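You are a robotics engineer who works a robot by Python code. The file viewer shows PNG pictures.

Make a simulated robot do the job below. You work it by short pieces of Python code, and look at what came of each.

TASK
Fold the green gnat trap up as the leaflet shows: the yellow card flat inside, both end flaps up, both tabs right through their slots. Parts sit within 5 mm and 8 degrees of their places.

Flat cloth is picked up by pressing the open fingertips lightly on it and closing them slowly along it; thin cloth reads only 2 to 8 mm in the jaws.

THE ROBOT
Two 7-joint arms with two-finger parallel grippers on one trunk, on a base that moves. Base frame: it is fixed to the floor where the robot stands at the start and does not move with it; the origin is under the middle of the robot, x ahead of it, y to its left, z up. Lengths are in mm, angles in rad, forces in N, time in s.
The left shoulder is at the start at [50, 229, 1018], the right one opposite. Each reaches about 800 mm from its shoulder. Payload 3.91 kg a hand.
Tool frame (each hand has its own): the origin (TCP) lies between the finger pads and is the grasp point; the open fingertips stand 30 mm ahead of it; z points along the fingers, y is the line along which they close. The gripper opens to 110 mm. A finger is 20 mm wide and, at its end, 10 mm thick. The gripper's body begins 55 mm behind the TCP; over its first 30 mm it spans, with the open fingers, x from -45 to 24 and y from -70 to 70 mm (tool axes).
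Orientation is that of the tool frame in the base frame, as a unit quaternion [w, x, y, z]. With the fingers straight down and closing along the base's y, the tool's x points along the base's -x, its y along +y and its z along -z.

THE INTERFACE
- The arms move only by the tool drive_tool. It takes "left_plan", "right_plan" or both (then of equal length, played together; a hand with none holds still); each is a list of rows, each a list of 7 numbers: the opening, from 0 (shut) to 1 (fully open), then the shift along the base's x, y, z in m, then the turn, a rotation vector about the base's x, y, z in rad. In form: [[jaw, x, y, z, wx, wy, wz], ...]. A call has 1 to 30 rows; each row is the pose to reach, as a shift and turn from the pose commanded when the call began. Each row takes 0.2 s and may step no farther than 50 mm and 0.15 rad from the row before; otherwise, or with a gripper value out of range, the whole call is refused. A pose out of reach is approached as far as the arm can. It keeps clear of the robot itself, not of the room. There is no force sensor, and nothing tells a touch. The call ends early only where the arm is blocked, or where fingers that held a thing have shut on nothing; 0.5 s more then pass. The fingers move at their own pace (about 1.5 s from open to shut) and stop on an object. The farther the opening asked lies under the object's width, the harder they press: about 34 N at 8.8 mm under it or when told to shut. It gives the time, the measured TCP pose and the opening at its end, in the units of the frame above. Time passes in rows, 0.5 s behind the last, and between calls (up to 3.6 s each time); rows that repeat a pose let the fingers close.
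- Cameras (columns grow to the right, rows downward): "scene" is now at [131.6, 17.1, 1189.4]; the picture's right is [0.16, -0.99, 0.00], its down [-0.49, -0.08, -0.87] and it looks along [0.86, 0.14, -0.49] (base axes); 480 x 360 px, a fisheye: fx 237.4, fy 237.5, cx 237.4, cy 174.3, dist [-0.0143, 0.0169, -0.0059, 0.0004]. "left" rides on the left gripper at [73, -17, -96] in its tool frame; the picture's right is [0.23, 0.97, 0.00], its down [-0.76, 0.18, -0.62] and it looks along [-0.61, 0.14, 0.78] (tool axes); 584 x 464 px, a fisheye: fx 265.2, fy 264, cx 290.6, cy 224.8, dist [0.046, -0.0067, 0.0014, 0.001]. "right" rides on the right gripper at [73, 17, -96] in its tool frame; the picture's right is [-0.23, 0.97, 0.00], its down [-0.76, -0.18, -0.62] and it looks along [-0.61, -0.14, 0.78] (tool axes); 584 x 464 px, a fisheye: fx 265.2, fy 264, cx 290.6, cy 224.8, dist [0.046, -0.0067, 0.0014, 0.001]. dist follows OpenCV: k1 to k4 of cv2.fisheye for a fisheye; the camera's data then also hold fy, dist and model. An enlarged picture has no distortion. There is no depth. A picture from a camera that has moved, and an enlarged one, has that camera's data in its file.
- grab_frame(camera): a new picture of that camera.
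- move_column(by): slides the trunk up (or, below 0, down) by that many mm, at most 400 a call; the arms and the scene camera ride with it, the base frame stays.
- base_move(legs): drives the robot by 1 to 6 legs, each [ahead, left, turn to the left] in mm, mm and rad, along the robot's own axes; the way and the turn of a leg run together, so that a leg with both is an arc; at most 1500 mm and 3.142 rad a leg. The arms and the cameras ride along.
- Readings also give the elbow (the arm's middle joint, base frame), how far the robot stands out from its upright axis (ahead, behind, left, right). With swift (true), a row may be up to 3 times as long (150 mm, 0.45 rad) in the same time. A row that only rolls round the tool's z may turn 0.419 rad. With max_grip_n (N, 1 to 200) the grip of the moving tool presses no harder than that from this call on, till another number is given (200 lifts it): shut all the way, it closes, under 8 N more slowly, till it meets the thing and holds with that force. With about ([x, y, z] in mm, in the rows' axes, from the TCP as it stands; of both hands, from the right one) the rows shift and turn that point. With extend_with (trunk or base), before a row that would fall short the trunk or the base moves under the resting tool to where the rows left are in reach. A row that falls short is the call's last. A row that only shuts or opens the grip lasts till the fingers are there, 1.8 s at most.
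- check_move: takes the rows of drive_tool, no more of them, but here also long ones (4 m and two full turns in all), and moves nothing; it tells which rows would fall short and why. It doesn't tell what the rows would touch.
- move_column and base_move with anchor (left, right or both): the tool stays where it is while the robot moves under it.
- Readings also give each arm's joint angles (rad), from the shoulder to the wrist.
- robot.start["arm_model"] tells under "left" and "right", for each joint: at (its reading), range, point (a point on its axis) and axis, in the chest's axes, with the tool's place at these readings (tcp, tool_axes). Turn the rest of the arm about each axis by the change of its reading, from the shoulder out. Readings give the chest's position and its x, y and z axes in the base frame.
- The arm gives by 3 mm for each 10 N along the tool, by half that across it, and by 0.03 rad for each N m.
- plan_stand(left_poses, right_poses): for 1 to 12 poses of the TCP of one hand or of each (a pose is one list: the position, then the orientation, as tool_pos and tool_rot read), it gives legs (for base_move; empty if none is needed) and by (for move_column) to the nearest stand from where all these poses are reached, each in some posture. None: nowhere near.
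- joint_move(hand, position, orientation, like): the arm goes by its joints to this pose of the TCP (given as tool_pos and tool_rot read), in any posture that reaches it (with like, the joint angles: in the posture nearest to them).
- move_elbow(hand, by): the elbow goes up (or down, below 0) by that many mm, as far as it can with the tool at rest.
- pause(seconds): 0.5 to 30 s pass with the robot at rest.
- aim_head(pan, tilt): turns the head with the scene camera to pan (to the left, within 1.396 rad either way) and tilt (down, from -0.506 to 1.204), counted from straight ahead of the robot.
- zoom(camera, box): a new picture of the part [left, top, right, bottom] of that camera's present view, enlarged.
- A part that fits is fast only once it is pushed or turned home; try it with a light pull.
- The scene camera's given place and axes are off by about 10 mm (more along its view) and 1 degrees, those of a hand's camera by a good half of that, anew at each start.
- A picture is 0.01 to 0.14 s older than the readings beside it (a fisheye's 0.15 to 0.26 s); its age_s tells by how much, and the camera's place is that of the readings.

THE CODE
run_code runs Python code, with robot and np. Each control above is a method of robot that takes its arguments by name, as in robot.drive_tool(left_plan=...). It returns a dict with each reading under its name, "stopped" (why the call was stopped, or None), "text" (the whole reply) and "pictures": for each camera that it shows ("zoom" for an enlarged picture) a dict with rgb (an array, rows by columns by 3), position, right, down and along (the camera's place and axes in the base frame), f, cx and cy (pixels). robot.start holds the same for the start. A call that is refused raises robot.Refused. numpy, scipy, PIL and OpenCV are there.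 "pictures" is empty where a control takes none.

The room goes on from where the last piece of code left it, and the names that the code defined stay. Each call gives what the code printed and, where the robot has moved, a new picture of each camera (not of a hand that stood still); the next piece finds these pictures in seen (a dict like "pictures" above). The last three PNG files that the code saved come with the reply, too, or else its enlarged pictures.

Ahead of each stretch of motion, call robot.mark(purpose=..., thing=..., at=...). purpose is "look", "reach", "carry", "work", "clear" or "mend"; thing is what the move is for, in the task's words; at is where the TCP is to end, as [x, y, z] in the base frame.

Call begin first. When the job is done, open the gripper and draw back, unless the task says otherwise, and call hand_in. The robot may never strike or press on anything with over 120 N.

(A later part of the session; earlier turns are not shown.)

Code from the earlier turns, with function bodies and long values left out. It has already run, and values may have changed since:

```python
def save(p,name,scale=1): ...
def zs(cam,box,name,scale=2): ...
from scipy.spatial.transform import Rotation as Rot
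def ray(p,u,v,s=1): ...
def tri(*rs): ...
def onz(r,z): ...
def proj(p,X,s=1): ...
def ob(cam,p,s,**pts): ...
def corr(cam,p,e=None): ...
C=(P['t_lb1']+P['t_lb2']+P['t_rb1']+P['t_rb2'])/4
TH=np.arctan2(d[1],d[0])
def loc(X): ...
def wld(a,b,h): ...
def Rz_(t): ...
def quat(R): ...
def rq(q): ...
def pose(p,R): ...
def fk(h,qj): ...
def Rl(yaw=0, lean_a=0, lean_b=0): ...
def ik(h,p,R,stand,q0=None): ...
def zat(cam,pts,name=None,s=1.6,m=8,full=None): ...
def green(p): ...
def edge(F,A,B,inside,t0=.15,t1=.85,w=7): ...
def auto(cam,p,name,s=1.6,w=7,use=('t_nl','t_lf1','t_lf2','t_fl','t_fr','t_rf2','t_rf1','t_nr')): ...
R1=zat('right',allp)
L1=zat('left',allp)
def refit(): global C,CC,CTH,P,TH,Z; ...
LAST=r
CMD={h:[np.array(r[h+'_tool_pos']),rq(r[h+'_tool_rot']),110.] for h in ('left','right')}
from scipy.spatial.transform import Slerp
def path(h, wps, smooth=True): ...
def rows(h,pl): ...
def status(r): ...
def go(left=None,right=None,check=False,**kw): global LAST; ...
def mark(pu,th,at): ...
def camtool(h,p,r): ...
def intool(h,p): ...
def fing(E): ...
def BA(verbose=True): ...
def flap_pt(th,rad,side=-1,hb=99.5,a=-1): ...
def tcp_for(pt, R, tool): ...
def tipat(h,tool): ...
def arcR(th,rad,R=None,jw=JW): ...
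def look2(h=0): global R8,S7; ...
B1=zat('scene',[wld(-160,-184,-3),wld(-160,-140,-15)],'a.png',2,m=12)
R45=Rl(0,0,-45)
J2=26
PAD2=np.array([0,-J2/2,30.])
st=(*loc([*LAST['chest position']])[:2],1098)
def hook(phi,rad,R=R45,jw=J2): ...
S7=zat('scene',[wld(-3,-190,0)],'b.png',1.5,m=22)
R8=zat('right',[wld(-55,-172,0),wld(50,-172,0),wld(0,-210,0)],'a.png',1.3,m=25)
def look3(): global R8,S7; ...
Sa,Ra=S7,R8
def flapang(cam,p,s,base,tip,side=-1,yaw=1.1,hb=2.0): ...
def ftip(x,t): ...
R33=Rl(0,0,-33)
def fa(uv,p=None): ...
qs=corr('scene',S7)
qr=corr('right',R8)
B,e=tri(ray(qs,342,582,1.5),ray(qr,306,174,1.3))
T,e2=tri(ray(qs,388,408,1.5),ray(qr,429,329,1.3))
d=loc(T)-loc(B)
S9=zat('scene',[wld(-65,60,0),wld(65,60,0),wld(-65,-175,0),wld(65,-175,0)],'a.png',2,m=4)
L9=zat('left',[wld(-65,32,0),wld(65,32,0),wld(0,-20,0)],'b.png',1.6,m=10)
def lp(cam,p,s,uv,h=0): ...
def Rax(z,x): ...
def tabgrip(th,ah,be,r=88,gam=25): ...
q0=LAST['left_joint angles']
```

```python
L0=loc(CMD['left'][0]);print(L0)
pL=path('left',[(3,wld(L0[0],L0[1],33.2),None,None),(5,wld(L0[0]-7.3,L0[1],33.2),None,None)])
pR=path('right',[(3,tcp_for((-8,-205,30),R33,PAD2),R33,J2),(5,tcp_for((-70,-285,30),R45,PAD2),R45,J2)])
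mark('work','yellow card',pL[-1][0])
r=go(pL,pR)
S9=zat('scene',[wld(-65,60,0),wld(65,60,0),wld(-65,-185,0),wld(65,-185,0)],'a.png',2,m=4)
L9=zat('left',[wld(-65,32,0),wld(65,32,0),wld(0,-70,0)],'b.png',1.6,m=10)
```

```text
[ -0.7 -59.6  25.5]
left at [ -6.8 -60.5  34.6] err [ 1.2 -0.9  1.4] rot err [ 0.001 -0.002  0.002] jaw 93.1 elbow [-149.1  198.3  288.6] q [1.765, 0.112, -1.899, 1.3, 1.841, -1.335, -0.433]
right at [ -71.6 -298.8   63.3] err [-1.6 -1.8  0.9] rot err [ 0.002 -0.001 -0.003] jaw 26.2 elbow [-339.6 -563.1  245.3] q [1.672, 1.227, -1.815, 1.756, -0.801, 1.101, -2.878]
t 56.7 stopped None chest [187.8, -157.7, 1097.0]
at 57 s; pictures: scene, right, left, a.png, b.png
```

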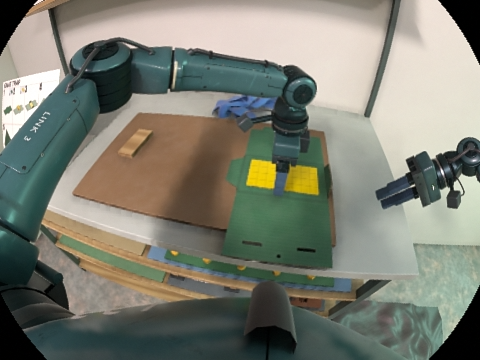

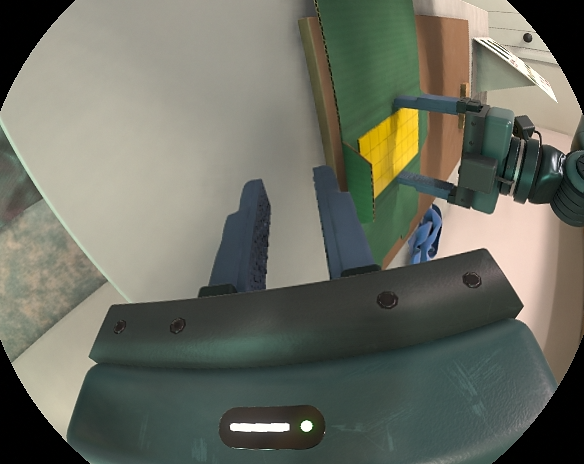

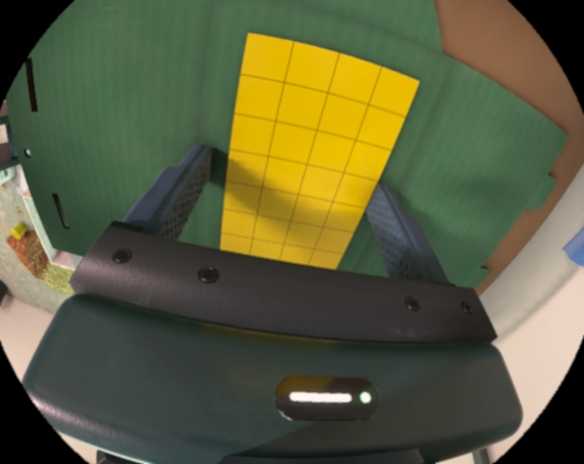

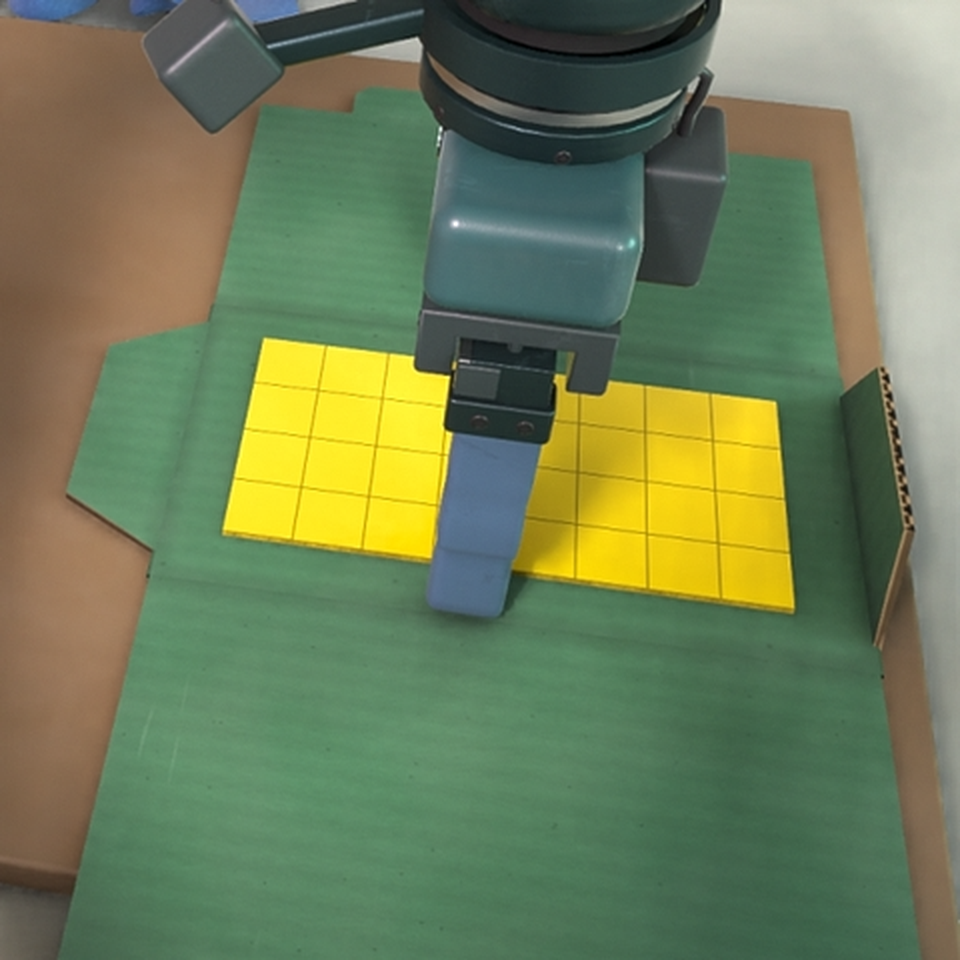

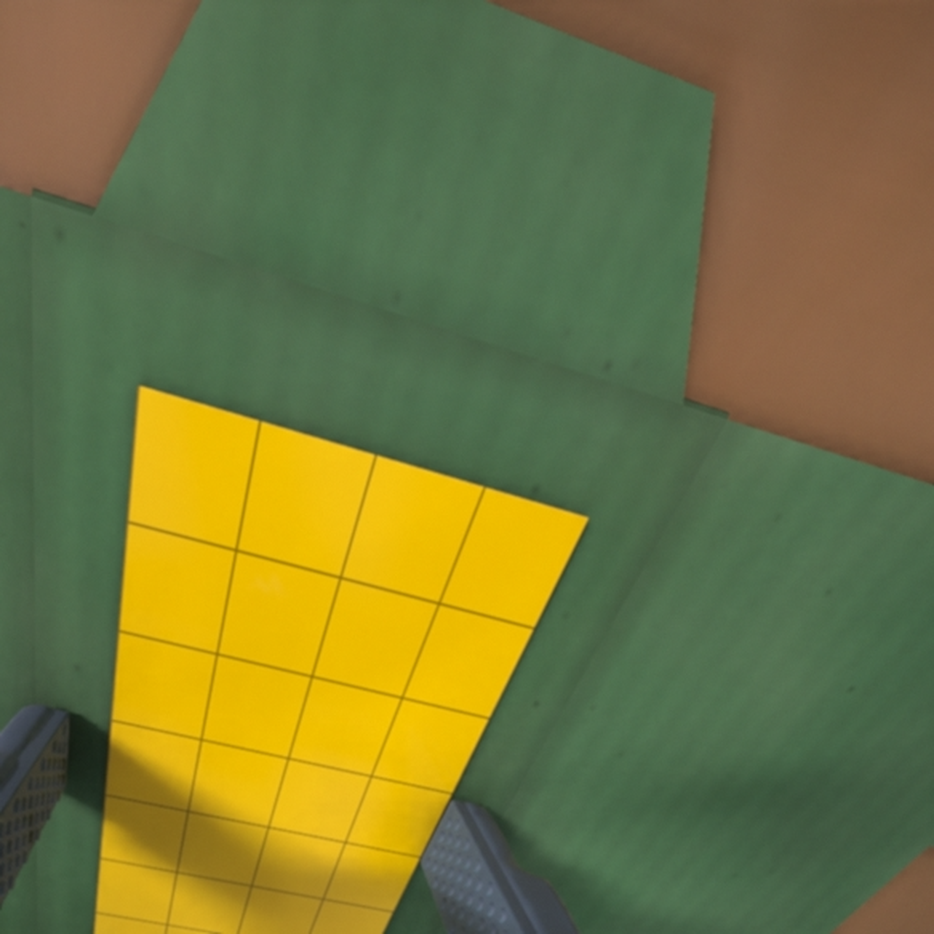

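```python
def cardrel(c1,c2,cards):
    m=(c1+c2)/2;d=(c2-c1)/np.linalg.norm(c2-c1);n=np.array([-d[1],d[0]]);return m,np.degrees(np.arctan2(d[1],d[0])),np.linalg.norm(c2-c1),[np.array([(c-m)@d,(c-m)@n]).round(1) for c in cards]
print(cardrel(lp('left',L9,1.6,(93,215)),lp('left',L9,1.6,(683,404)),[lp('left',L9,1.6,uv,2) for uv in [(139,386),(589,518)]]))
print(cardrel(lp('scene',S9,2,(147,575)),lp('scene',S9,2,(882,676)),[lp('scene',S9,2,uv,2) for uv in [(222,531),(262,338),(777,402),(795,607)]]))
print(flapang('scene',S9,2,(873,645),(905,529)))
```

```text
(array([-4.05, 27.3 ]), np.float64(1.2666349735943188), np.float64(99.52431863620068), [array([-40.9, -17.8]), array([ 42.5, -18.3])])
(array([-63.75, -72.25]), np.float64(-88.82852887389217), np.float64(200.54191581811517), [array([-81.7,  18.6]), array([-81.6, 103.7]), array([ 79.1, 102.8]), array([78.5, 18.9])])
(np.float64(3.7), np.float64(86.25))
at 57 s; pictures: none, as the robot has not moved
```

```python
L0=loc(CMD['left'][0])
Rg=Rl(1.2,0,-3)
pL=path('left',[(3,wld(L0[0]+2,L0[1]-3,55),Rl(-85),88),(13,wld(-2.5,-175,78),Rg,26),(4,wld(-2.5,-173.8,42),Rg,26)])
go(pL,check=True)
mark('reach','right end flap',pL[-1][0])
r=go(pL)
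L10=zat('left',[wld(-55,-172,0),wld(50,-172,0),wld(-33,-172,30)],'b.png',1.3,m=25)
```

```text
left_plan 20 max step 0.012703954418952302 0.1630700677288914
every row is in reach
Traceback (most recent call last):
  File "code59", line 6, in <module>
    r=go(pL)
  File "code18", line 65, in go
    r=robot.drive_tool(**a,**kw); LAST=r
Refused: row 8 steps farther than a row can; nothing moved
at 57 s; pictures: scene
```

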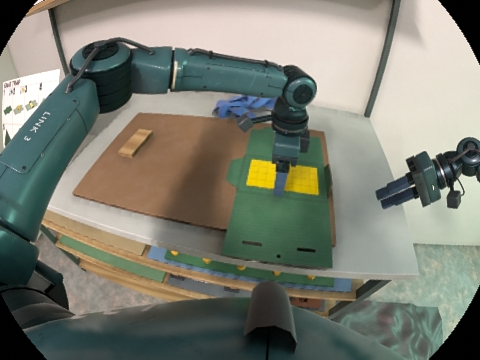

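```python
def retime(h,dense,vs=35.,ws=.14,n=None):
    D=[tuple(CMD[h])]+list(dense);ps=np.array([d[0] for d in D]);Rs=Rot.concatenate([d[1] for d in D]);js=[d[2] for d in D]
    c=np.maximum(np.linalg.norm(np.diff(ps,axis=0),axis=1)/vs,(Rs[1:]*Rs[:-1].inv()).magnitude()/ws)+1e-6;S=np.r_[0,np.cumsum(c)]
    n=n or int(np.ceil(S[-1]+1.6));w=np.ones(n)
    if n>=5: w[0]=.5;w[1]=.9;w[-2]=.7;w[-1]=.3
    t=np.minimum(np.cumsum(w)/w.sum()*S[-1],S[-1]);sl=Slerp(S,Rs)
    return [(np.array([np.interp(x,S,ps[:,i]) for i in range(3)]),sl(x),float(np.interp(x,S,js))) for x in t]
def tpath(h,wps,**kw): return retime(h,path(h,[(n*8,p,R,j) for n,p,R,j in wps]),**kw)
pL=tpath('left',[(3,wld(L0[0]+2,L0[1]-1,55),Rl(-88),90),(13,wld(-2.5,-175,78),Rg,26),(4,wld(-2.5,-173.8,42),Rg,26)],vs=16)
mark('reach','right end flap',pL[-1][0])
r=go(pL)
L10=zat('left',[wld(-55,-172,0),wld(50,-172,0),wld(-33,-172,30)],'b.png',1.3,m=25)
```

```text
left at [  -2.8 -175.2   42.3] err [-0.3 -1.4  0.3] rot err [-0.     0.002  0.001] jaw 40.0 elbow [-173.6   56.4  277.6] q [1.751, -0.351, -2.0, 0.731, 2.03, -1.429, 1.035]
right at [ -71.3 -298.4   63. ] err [-1.3 -1.4  0.6] rot err [0.002 0.    0.   ] jaw 26.2 elbow [-339.6 -563.1  245.3] q [1.67, 1.225, -1.815, 1.754, -0.801, 1.101, -2.878]
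t 60.6 stopped None chest [187.9, -157.8, 1097.2]
at 61 s; pictures: scene, left, b.png
```

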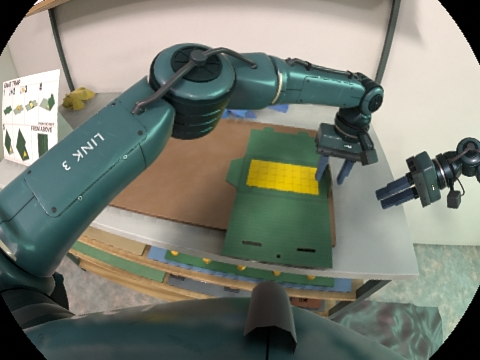

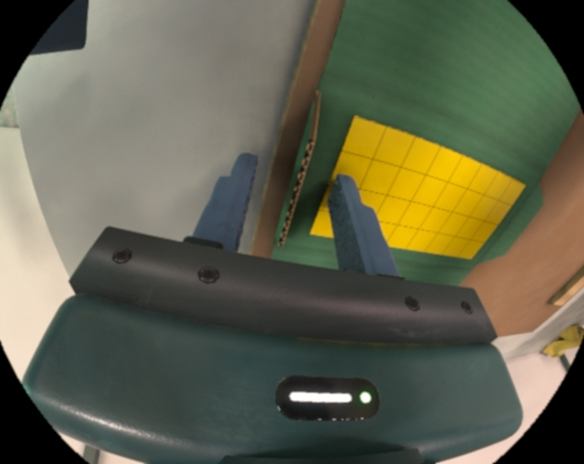

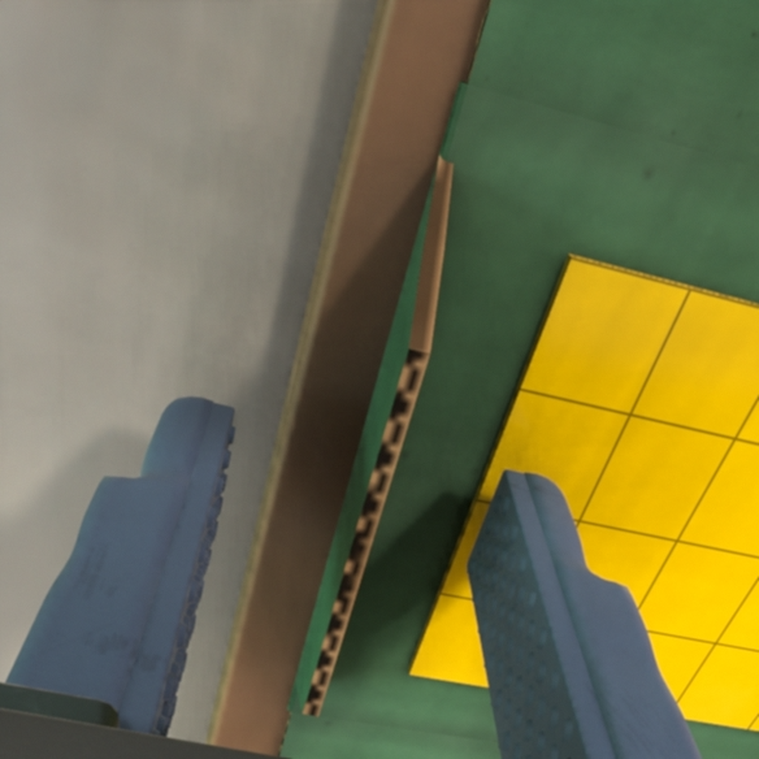

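```python
r=go(path('left',[(1,None,None,0),(1,None,None,0)]),max_grip_n=25)
c0=np.array([-3.5,-71.8]);c1=np.array([-98,-100.]);p0=CMD['left'][0].copy();R0=CMD['left'][1];off=p0-wld(*c0,0)
def turn(s):
    u=min(1,s/.85);u=u*u*(3-2*u);c=c0+(c1-c0)*np.array([u,s*s*(3-2*s)]);Rt=Rz_(np.radians(-181.2*s))
    return (wld(*c,0)+Rt.apply(off)+[0,0,1.2*min(1,s*20,(1-s)*20)],Rt*R0,0.)
pT=retime('left',[turn(s) for s in np.linspace(0,1,200)[1:]],n=29)
print(rows('left',pT)[-3:])
go(pT,check=True)
```

```text
left at [  -2.6 -175.    42.4] err [-0.1 -1.2  0.4] rot err [-0.     0.002  0.001] jaw 1.9 elbow [-173.6   56.4  277.6] q [1.749, -0.351, -1.998, 0.73, 2.028, -1.431, 1.035]
right at [ -71.3 -298.4   63. ] err [-1.3 -1.4  0.6] rot err [0.002 0.    0.   ] jaw 26.2 elbow [-339.6 -563.1  245.3] q [1.67, 1.225, -1.815, 1.754, -0.801, 1.101, -2.878]
t 62.6 stopped None chest [187.9, -157.8, 1097.2]
[[0.0, -0.13612758400784492, 0.153234706567337, 0.0008759124087590636, -3.968854559738333e-18, 0.0, -3.047115560649721], [0.0, -0.1281186974728847, 0.1551436966694513, 0.00026277372262779864, 0.0, 1.0852372780642283e-17, -3.1279102914245245], [0.0, -0.12464777986100842, 0.15579656000413822, 0.0, 1.3534398511201691e-18, 1.0827518808961353e-17, 3.1206487025658616]]
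left_plan 29 max step 0.015180781092075483 6.248558993990386
left hand would fall short: row 29 (row 29: joint 3, 7 at its end (1 is at the shoulder); short by 1.0 mm and 0.995 rad; another posture of the arm reaches the last pose; with extend_with the robot looks for a place from which the rows are in reach)
at 63 s; pictures: scene, left
```

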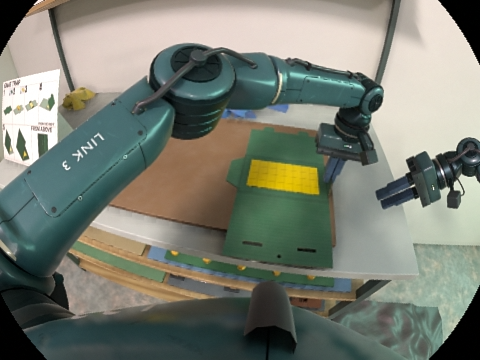

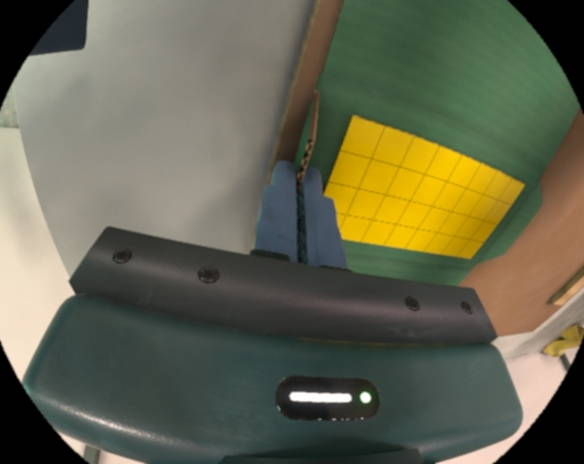

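```python
def rows(h,pl):
    out=[];prev=np.zeros(3)
    for p,R,j in pl:
        v=(R*CMD[h][1].inv()).as_rotvec();n=np.linalg.norm(v)
        if n>2 and np.linalg.norm(v-prev)>2: v=v*(n-2*np.pi)/n
        prev=v;out.append([j/110]+[float(x) for x in np.r_[(p-CMD[h][0])/1000,v]])
    return out
def ok(left=None,right=None):
    pl={h:p for h,p in (('left',left),('right',right)) if p}; n=max(len(p) for p in pl.values())
    t=robot.check_move(**{h+'_plan':rows(h,p+[p[-1]]*(n-len(p))) for h,p in pl.items()})['text'];print(n,t);return t.startswith('every row')
if ok(pT):
    mark('carry','green gnat trap',pT[-1][0]);r=go(pT)
    S9=zat('scene',[wld(-165,10,0),wld(-30,10,0),wld(-165,-235,0),wld(-30,-235,0)],'a.png',2,m=4)
```

```text
29 every row is in reach
left at [-95.8   1.7  42.6] err [ 1.  -0.3  0.6] rot err [-0.004  0.002 -0.004] jaw 1.9 elbow [-170.8  292.9  302.2] q [1.822, 0.435, -1.873, 1.854, 1.756, -1.272, -1.773]
right at [ -71.3 -298.4   62.9] err [-1.3 -1.4  0.5] rot err [-0.    -0.002  0.001] jaw 26.2 elbow [-339.6 -563.1  245.3] q [1.672, 1.225, -1.815, 1.754, -0.801, 1.101, -2.876]
t 68.8 stopped None chest [187.9, -157.8, 1097.1]
at 69 s; pictures: scene, left, a.png
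```

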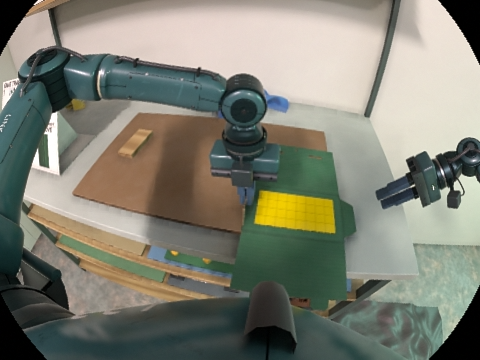

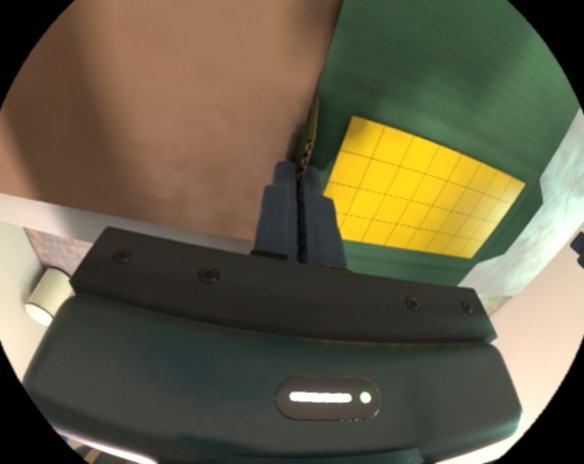

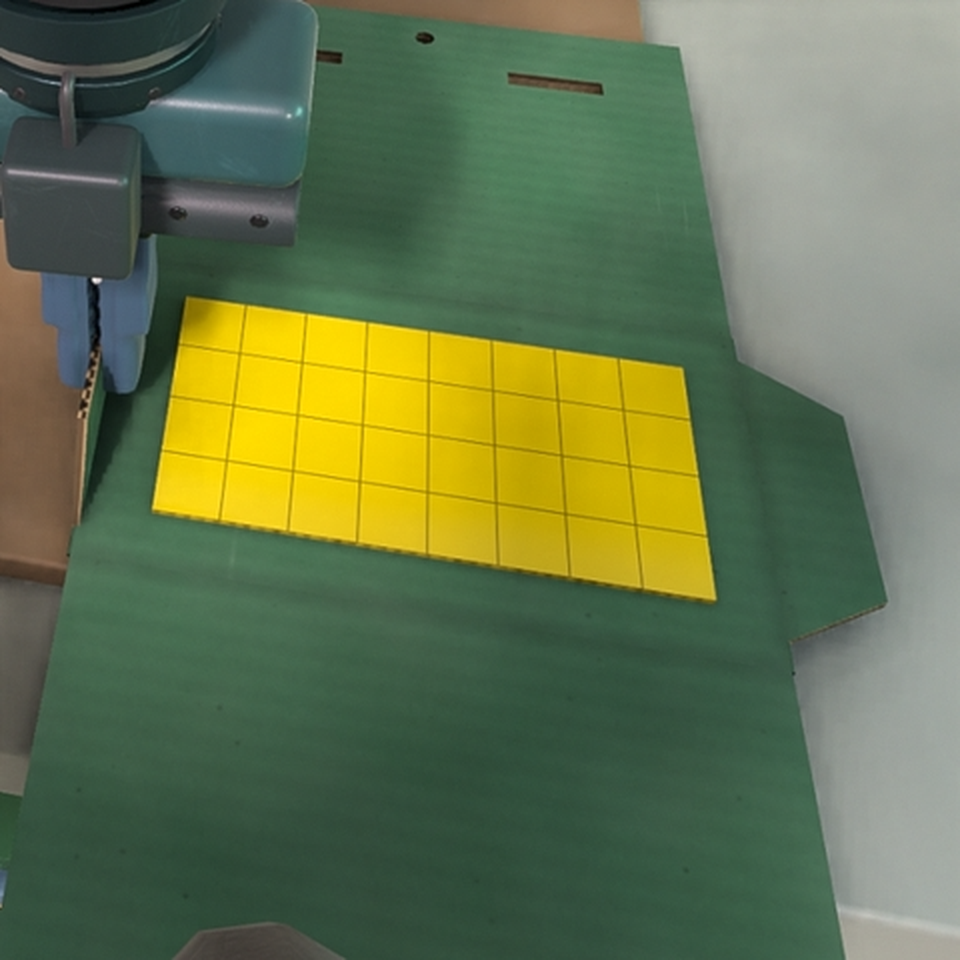

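```python
print(cardrel(lp('scene',S9,2,(68,555)),lp('scene',S9,2,(793,673)),[lp('scene',S9,2,uv,2) for uv in [(152,510),(186,297),(683,367),(717,598)]]))
print([lp('scene',S9,2,uv) for uv in [(887,601),(843,415),(790,641),(737,361),(679,46)]])
HB=-198.5;A0=-98
pL=[(CMD['left'][0],CMD['left'][1],22.)]
mark('clear','right end flap',pL[0][0]);r=go(pL,max_grip_n=200)
pL=tpath('left',[(4,wld(-97,0,74),Rl(-180,0,3),40),(12,wld(A0,-86,72),Rl(-92),97),(4,wld(A0,-88,42),Rl(-90),97)],vs=16)
pR=path('right',[(len(pL),tcp_for((A0,HB-39,-5),R45,PAD2),R45,J2)])
if ok(pL,pR):
    mark('reach','green gnat trap',pL[-1][0]);r=go(pL,pR)
    L9=zat('left',[wld(A0-60,0,0),wld(A0+60,0,0),wld(A0,-100,0)],'b.png',1.3,m=10)
    R8=zat('right',[wld(A0-52,HB,0),wld(A0+52,HB,0),wld(A0,HB-40,0)],'a.png',1.3,m=25);S7=zat('scene',[wld(A0,HB-8,10)],'c.png',1.5,m=28)
```

```text
(array([-158. , -101.2]), np.float64(-89.14319777811151), np.float64(200.6224314477322), [array([-78.2,  18.2]), array([-77.9, 103. ]), array([ 82.3, 102.8]), array([82.2, 18.6])])
[array([-128.3, -231. ]), array([ -62.2, -230.2]), array([-146.7, -202.2]), array([ -46.2, -200.2]), array([ 116.8, -197.6])]
left at [-95.8   1.8  42.5] err [ 1.1 -0.2  0.5] rot err [-0.004  0.002 -0.004] jaw 22.2 elbow [-169.9  293.9  301. ] q [1.822, 0.435, -1.873, 1.854, 1.754, -1.272, -1.773]
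right at [ -71.3 -298.4   63. ] err [-1.3 -1.4  0.6] rot err [0.002 0.    0.   ] jaw 26.2 elbow [-339.6 -563.1  245.3] q [1.672, 1.225, -1.815, 1.754, -0.801, 1.101, -2.876]
t 69.3 stopped None chest [187.9, -157.8, 1097.1]
17 every row is in reach
left at [-97.7 -89.5  41.4] err [ 0.3 -1.5 -0.6] rot err [0.003 0.003 0.002] jaw 95.6 elbow [-159.7  188.   333.9] q [1.913, 0.08, -1.969, 1.616, 1.922, -1.211, -0.155]
right at [ -98.  -249.8   26.1] err [-0.  -0.3 -1.3] rot err [-0.    -0.002  0.001] jaw 26.2 elbow [-332.1 -555.1  237.7] q [1.637, 1.196, -1.892, 1.909, -0.878, 0.901, -2.794]
t 73.7 stopped None chest [187.9, -157.8, 1097.0]
at 74 s; pictures: scene, right, left, b.png, a.png, c.png
```

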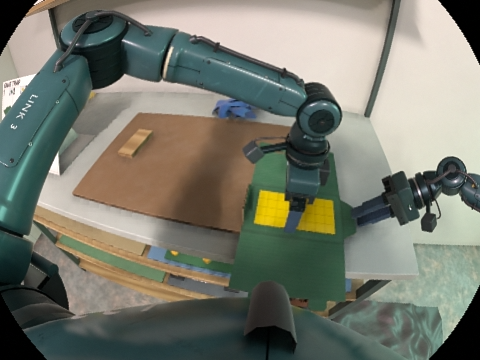

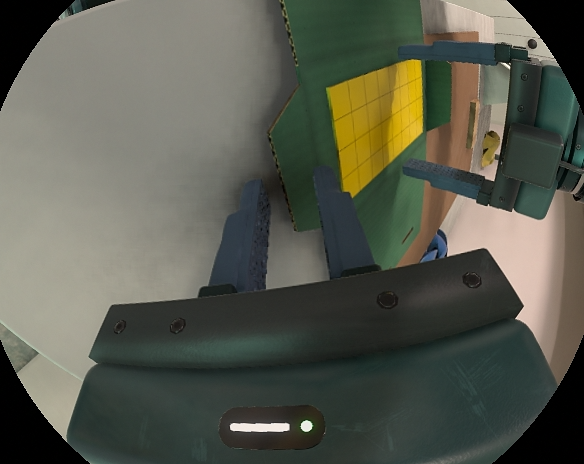

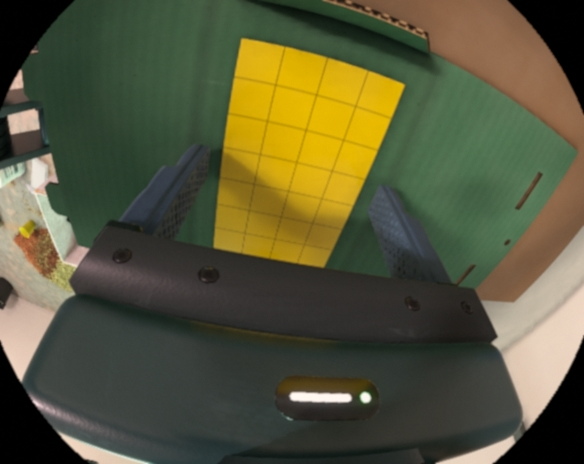

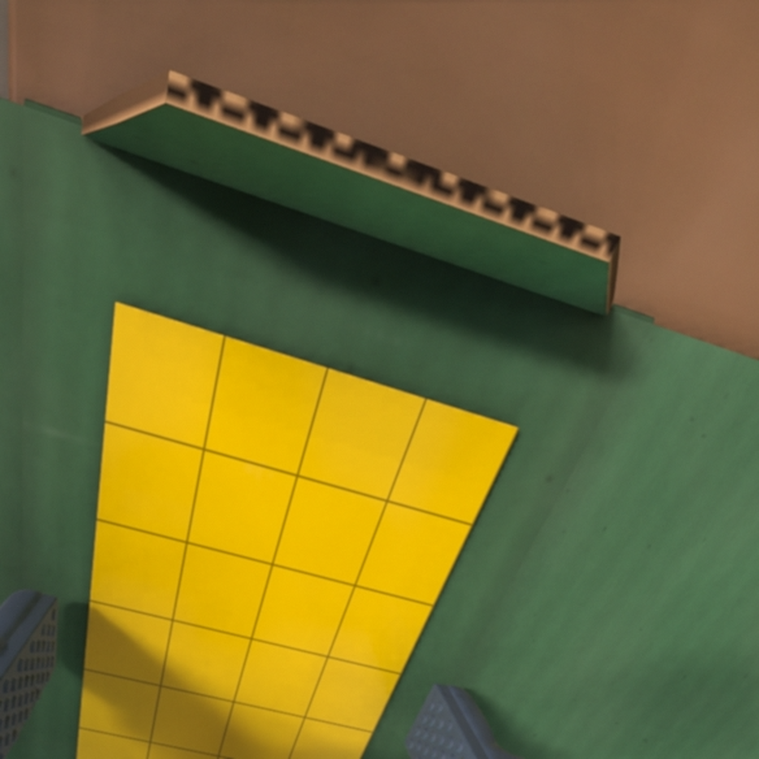

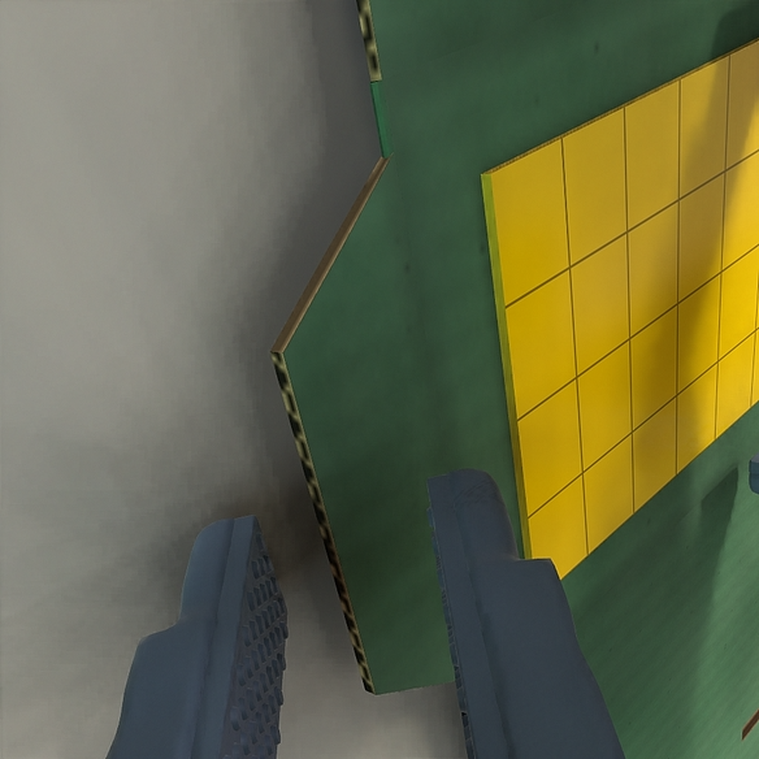

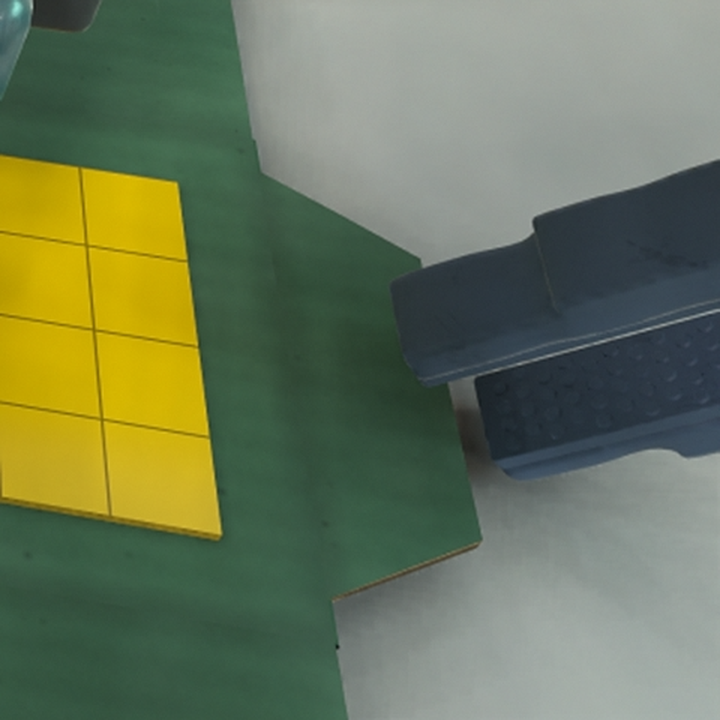

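```python
cs=[lp('left',L9,1.3,uv,2) for uv in [(115,302),(519,428),(90,602),(401,673)]];print(cs)
print('flap1',flapang('left',L9,1.3,(82,133),(166,103),side=1,yaw=.9))
qs=corr('scene',S7);qr=corr('right',R8);res={}
for n,a,b in [('base',(333,599),(393,154)),('tip',(482,540),(285,352)),('pad',(493,460),(257,516))]:
    X,e=tri(ray(qs,*a,1.5),ray(qr,*b,1.3));res[n]=loc(X);print(n,loc(X),e)
HB=-237.5+(res['tip'][1]-res['pad'][1])+30.8;A0=-97.;print('HB',HB)
def hook(phi,rad,R=R45,jw=J2): return tcp_for((A0,HB-rad*np.cos(np.radians(phi)),-1.5+rad*np.sin(np.radians(phi))),R,[0,-jw/2,30])
ac=(cs[2][0]+cs[3][0])/2;print(ac)
assert abs(ac+97)<3 and abs(HB+199)<3
pL=path('left',[(2,wld(ac,-87,34),None,None),(3,wld(ac,-87,25.5),None,None)])
pR=path('right',[(3,tcp_for((A0,HB-33,-7.0),R45,PAD2),None,None),(2,hook(-12.5,26.5),None,None)])
mark('reach','second end flap',pR[-1][0]);r=go(pL,pR)
pl=[]
for p,l,rad in [(-10,45,25),(-3,45,25),(6,45,25),(17,45,25),(29,45,25),(42,45,25),(56,45,25),(70,44,25.5),(85,42,25.5),(99,40,25.5),(112,38,25.5),(124,36,25.5),(135,34,25.5),(144,33,25.5)]:
    R=Rl(0,0,-l);pl.append((hook(p,rad,R),R,J2))
pl+=[(tcp_for((A0,HB+b,h),R33,PAD2),R33,J2) for b,h in ((22.5,10.5),(23.8,7.5),(24.5,5.5))]
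def look3():
    global S7,R8
    t=tipat('right',[0,-LAST['right_gripper_width']/2,30]);print('pad',t)
    S7=zat('scene',[wld(A0,HB-2,10)],'b.png',1.5,m=28);R8=zat('right',[wld(A0-52,HB,0),wld(A0+52,HB,0),wld(A0-33,HB-10,30)],'a.png',1.3,m=25)
if ok(right=pl):
    mark('work','second end flap',pl[-1][0]);r=go(right=pl);look3()
```

```text
[array([-140.2,  -23.2]), array([-55.2, -23.6]), array([-140.4,  -83.4]), array([-55.7, -83.1])]
flap1 (np.float64(0.2), np.float64(88.25))
base [-148.6 -200.3    3. ] [1.4, 1.4]
tip [-131.4 -228.9    3.9] [1.2, 1.2]
pad [-108.5 -237.7   -2.4] [1.1, 1.1]
HB -197.9
-98.05000000000001
left at [-98.4 -87.4  31.3] err [-0.3 -0.4  5.8] rot err [ 0.001 -0.002  0.002] jaw 95.5 elbow [-155.1  189.2  325.4] q [1.892, 0.08, -1.979, 1.618, 1.897, -1.197, -0.148]
right at [ -98.4 -236.7   25.2] err [-1.4 -0.9 -0. ] rot err [-0.    -0.003 -0.003] jaw 26.6 elbow [-325.5 -553.8  236.8] q [1.63, 1.168, -1.892, 1.918, -0.897, 0.869, -2.761]
t 75.1 stopped None chest [187.0, -157.8, 1097.2]
17 every row is in reach
left at [-98.  -87.4  31.3] err [ 0.1 -0.4  5.8] rot err [ 0.004 -0.002  0.002] jaw 95.5 elbow [-160.5  186.5  325. ] q [1.892, 0.08, -1.979, 1.616, 1.899, -1.197, -0.15]
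right at [ -98.1 -179.    44.6] err [-1.1 -0.2  4.8] rot err [-0.002 -0.001 -0.001] jaw 26.6 elbow [-269.4 -518.1  272. ] q [1.805, 0.951, -1.963, 1.998, -1.14, 0.873, -2.32]
t 78.6 stopped None chest [186.7, -158.0, 1096.7]
pad [ -98.  -173.9   10.1]
at 79 s; pictures: scene, right, left, b.png, a.png
```

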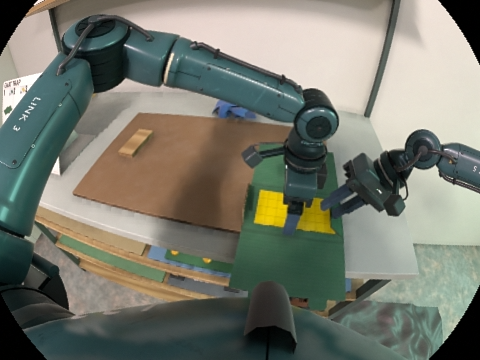

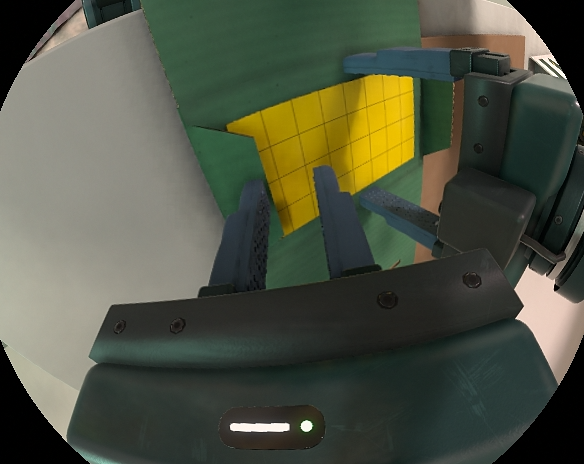

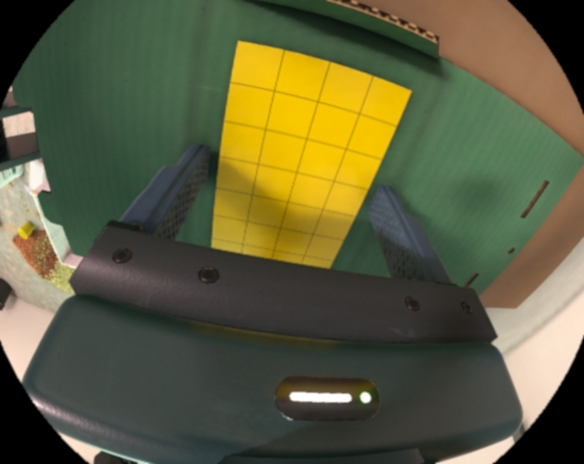

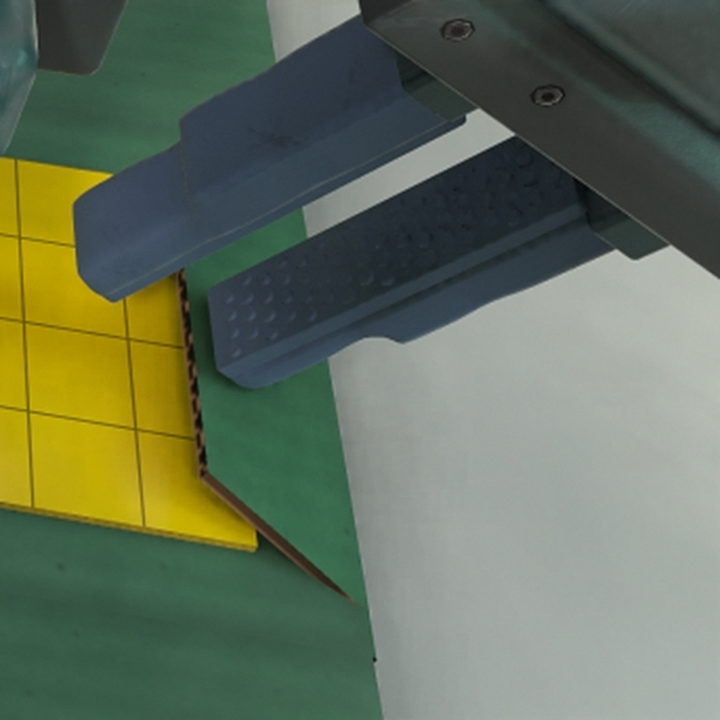

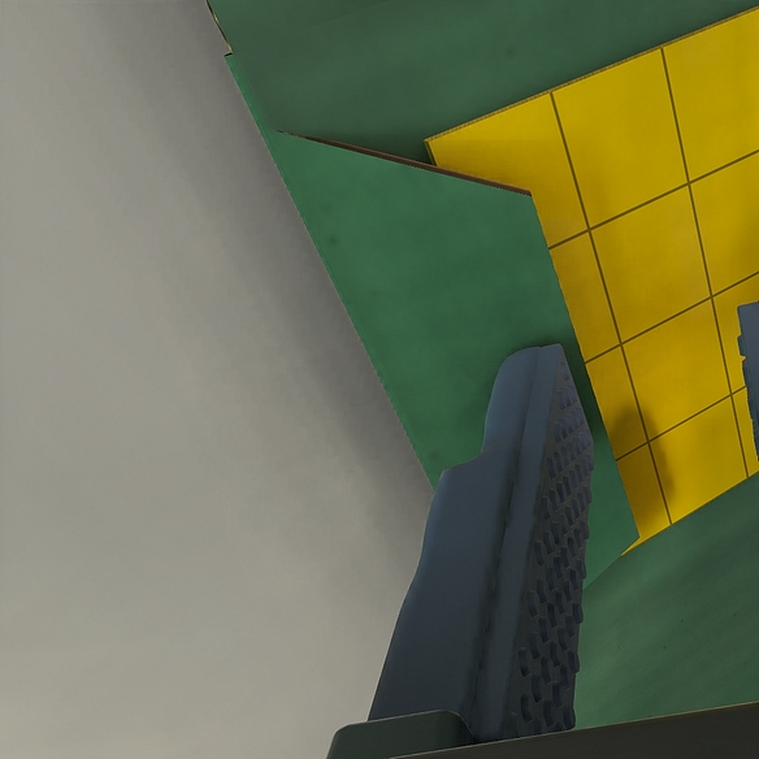

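```python
d0=lp('scene',S7,1.5,(375,659),-.5);XF=np.array([d0[0]+27.2,d0[1]+1.0,30.]);print(fa((199,476)))
r=go(right=path('right',[(3,tcp_for((A0,HB+25,2.2),R33,PAD2),None,None)]));look3();Sa=S7;save(Sa,'c.png',1.5)
pl=[(tcp_for((A0,HB+23.5,9),R33,PAD2),R33,J2)]+[(hook(p,25.5,R33),R33,J2) for p in (140,124,108,92,77,66)]
mark('clear','second end flap',pl[-1][0])
r=go(right=pl);look3()
```

```text
(np.float64(160.60000000000002), np.float64(1.4189502117963517))
left at [-98.  -87.3  31.3] err [ 0.1 -0.3  5.8] rot err [ 0.001 -0.002  0.002] jaw 95.5 elbow [-160.9  187.9  323.9] q [1.892, 0.08, -1.979, 1.616, 1.899, -1.197, -0.152]
right at [ -98.7 -179.3   43.7] err [-1.7 -1.   7.2] rot err [-0.002 -0.007 -0.003] jaw 26.0 elbow [-269.4 -518.1  272. ] q [1.801, 0.953, -1.963, 1.998, -1.145, 0.869, -2.318]
t 79.4 stopped None chest [186.5, -158.0, 1096.7]
pad [ -98.5 -173.9    9.4]
left at [-97.8 -86.9  32.7] err [0.3 0.1 7.2] rot err [ 0.001 -0.002  0.002] jaw 95.5 elbow [-156.8  188.8  327.2] q [1.892, 0.08, -1.979, 1.616, 1.897, -1.197, -0.15]
right at [ -98.  -213.2   58.3] err [-1.   0.5  2.2] rot err [ 0.004 -0.002 -0.001] jaw 26.2 elbow [-295.6 -534.5  272.6] q [1.838, 1.047, -1.962, 1.99, -1.08, 0.946, -2.421]
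t 81.2 stopped None chest [187.2, -157.6, 1097.3]
pad [ -97.9 -207.7   24. ]
at 81 s; pictures: scene, right, c.png, b.png, a.png
```

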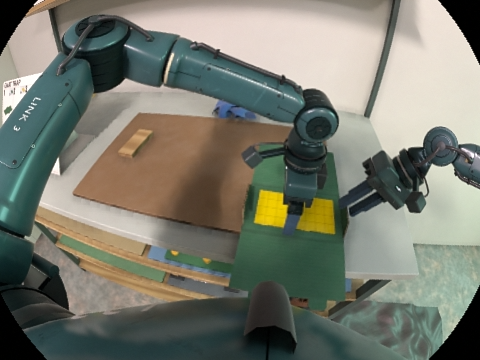

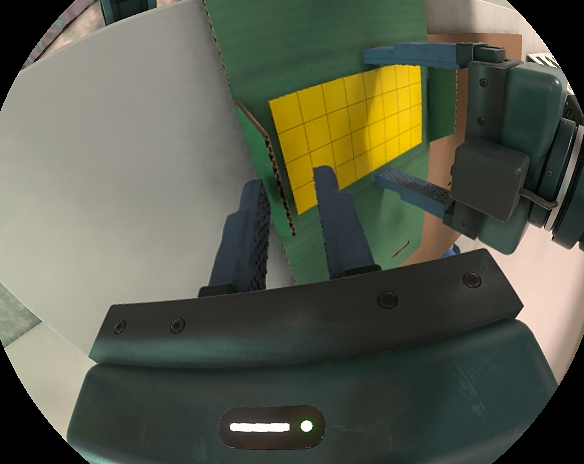

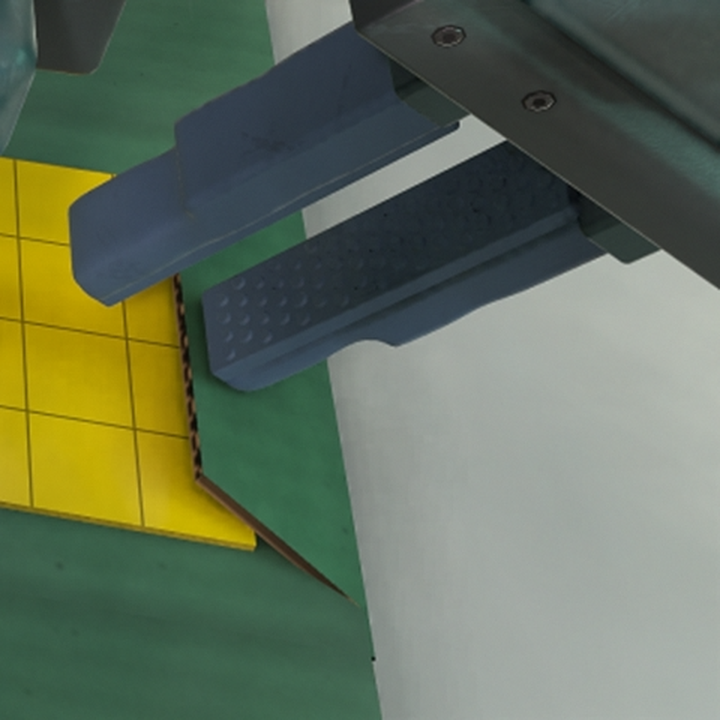

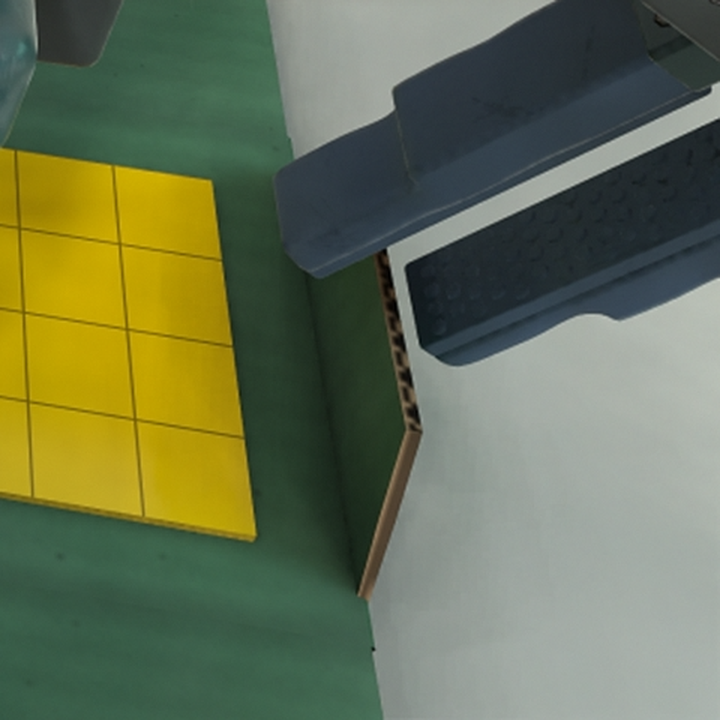

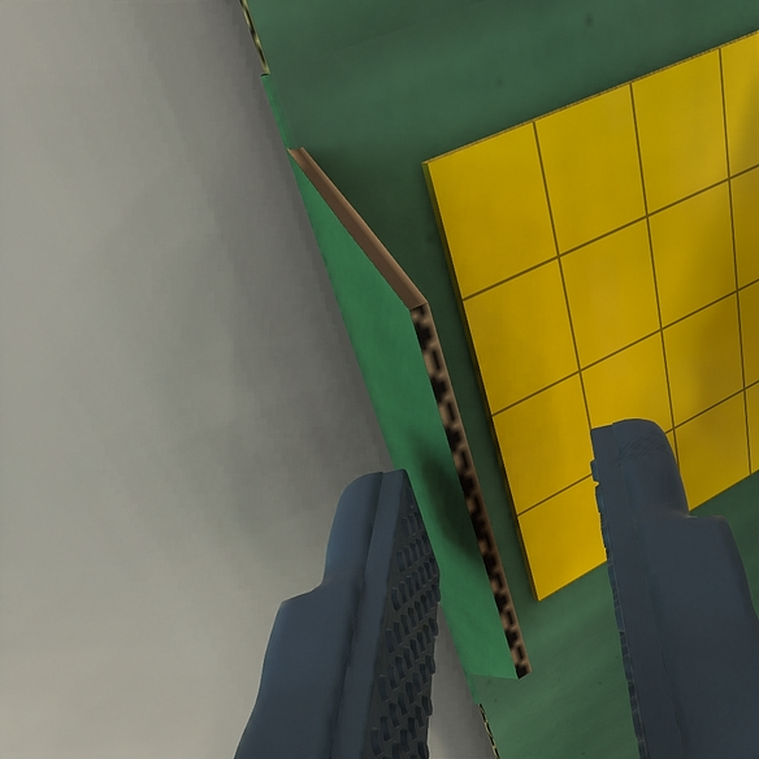

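```python
print(fa((194,480),Sa))
d0=lp('scene',S7,1.5,(374,649),-.5);XF=np.array([d0[0]+27.2,d0[1]+1.0,30.]);print(fa((406,431)))
print(flapang('right',R8,1.3,(303,147),(427,303),yaw=.9),flapang('scene',S7,1.5,(357,595),(406,431),yaw=.9))
qs=corr('scene',S7);qr=corr('right',R8)
B,e=tri(ray(qs,357,595,1.5),ray(qr,303,147,1.3));T,e2=tri(ray(qs,406,431,1.5),ray(qr,427,303,1.3));d=loc(T)-loc(B);print(loc(B),d,e,e2,np.degrees(np.arctan2(d[2],-(d[1]-.016*d[0]))))
S9=zat('scene',[wld(-275,0,0),wld(115,0,0),wld(-275,-200,0),wld(115,-200,0)],'a.png',2,m=4)
L9=zat('left',[wld(-275,-50,0),wld(-290,-150,0),wld(-275,0,0)],'b.png',1.3,m=10)
```

```text
(np.float64(163.8), np.float64(1.9113713291373853))
(np.float64(86.4), np.float64(2.650693668964691))
(np.float64(4.1), np.float64(86.5)) (np.float64(7.4), np.float64(87.5))
[-147.3 -199.2    1. ] [17.2 -1.1 28.6] [0.3, 0.3] [0.6, 0.6] 87.24711485404725
at 81 s; pictures: a.png, b.png
```

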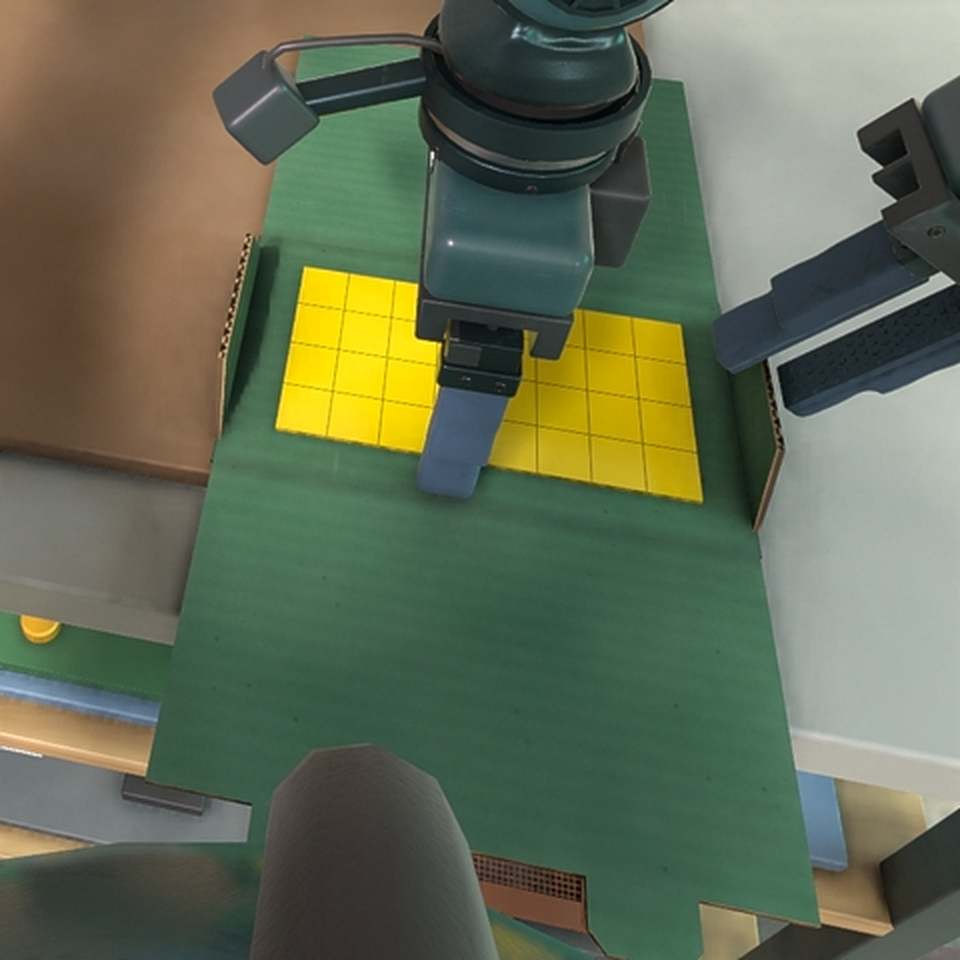

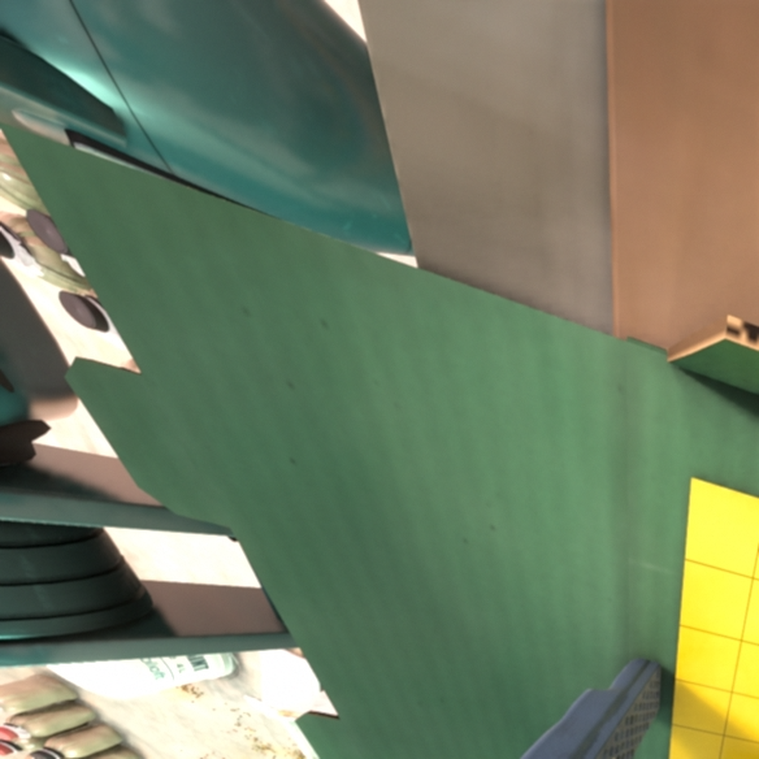

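```python
print([lp('scene',S9,2,uv) for uv in [(147,778),(820,924),(761,557),(212,461),(682,82),(305,37)]],lp('left',L9,1.3,(2,124)),lp('left',L9,1.3,(627,341)),lp('left',L9,1.3,(400,190),-15))
X,e=tri(ray(corr('scene',S9),147,778,2),ray(corr('left',L9),2,124,1.3));print(loc(X),e)
X,e=tri(ray(corr('scene',S9),212,461,2),ray(corr('left',L9),627,341,1.3));print(loc(X),e)
St=zat('scene',[wld(-280,-130,0),wld(-280,-172,0)],'a.png',2,m=5)
Sl=zat('scene',[wld(80,-125,0),wld(110,-200,0)],'b.png',2,m=5)
```

```text
[array([-273.8,   -1.1]), array([-273.9, -200. ]), array([-158.1, -200.4]), array([-158.5,   -0.1]), array([ 114.2, -199.9]), array([112.8,  -1.1])] [-272.8   -1.4] [-156.9   -1.3] [-211.2   11.6]
[-273.6   -1.2    0.9] [0.2, 0.2]
[-157.4   -0.5   -0.2] [0.5, 0.5]
at 81 s; pictures: a.png, b.png
```

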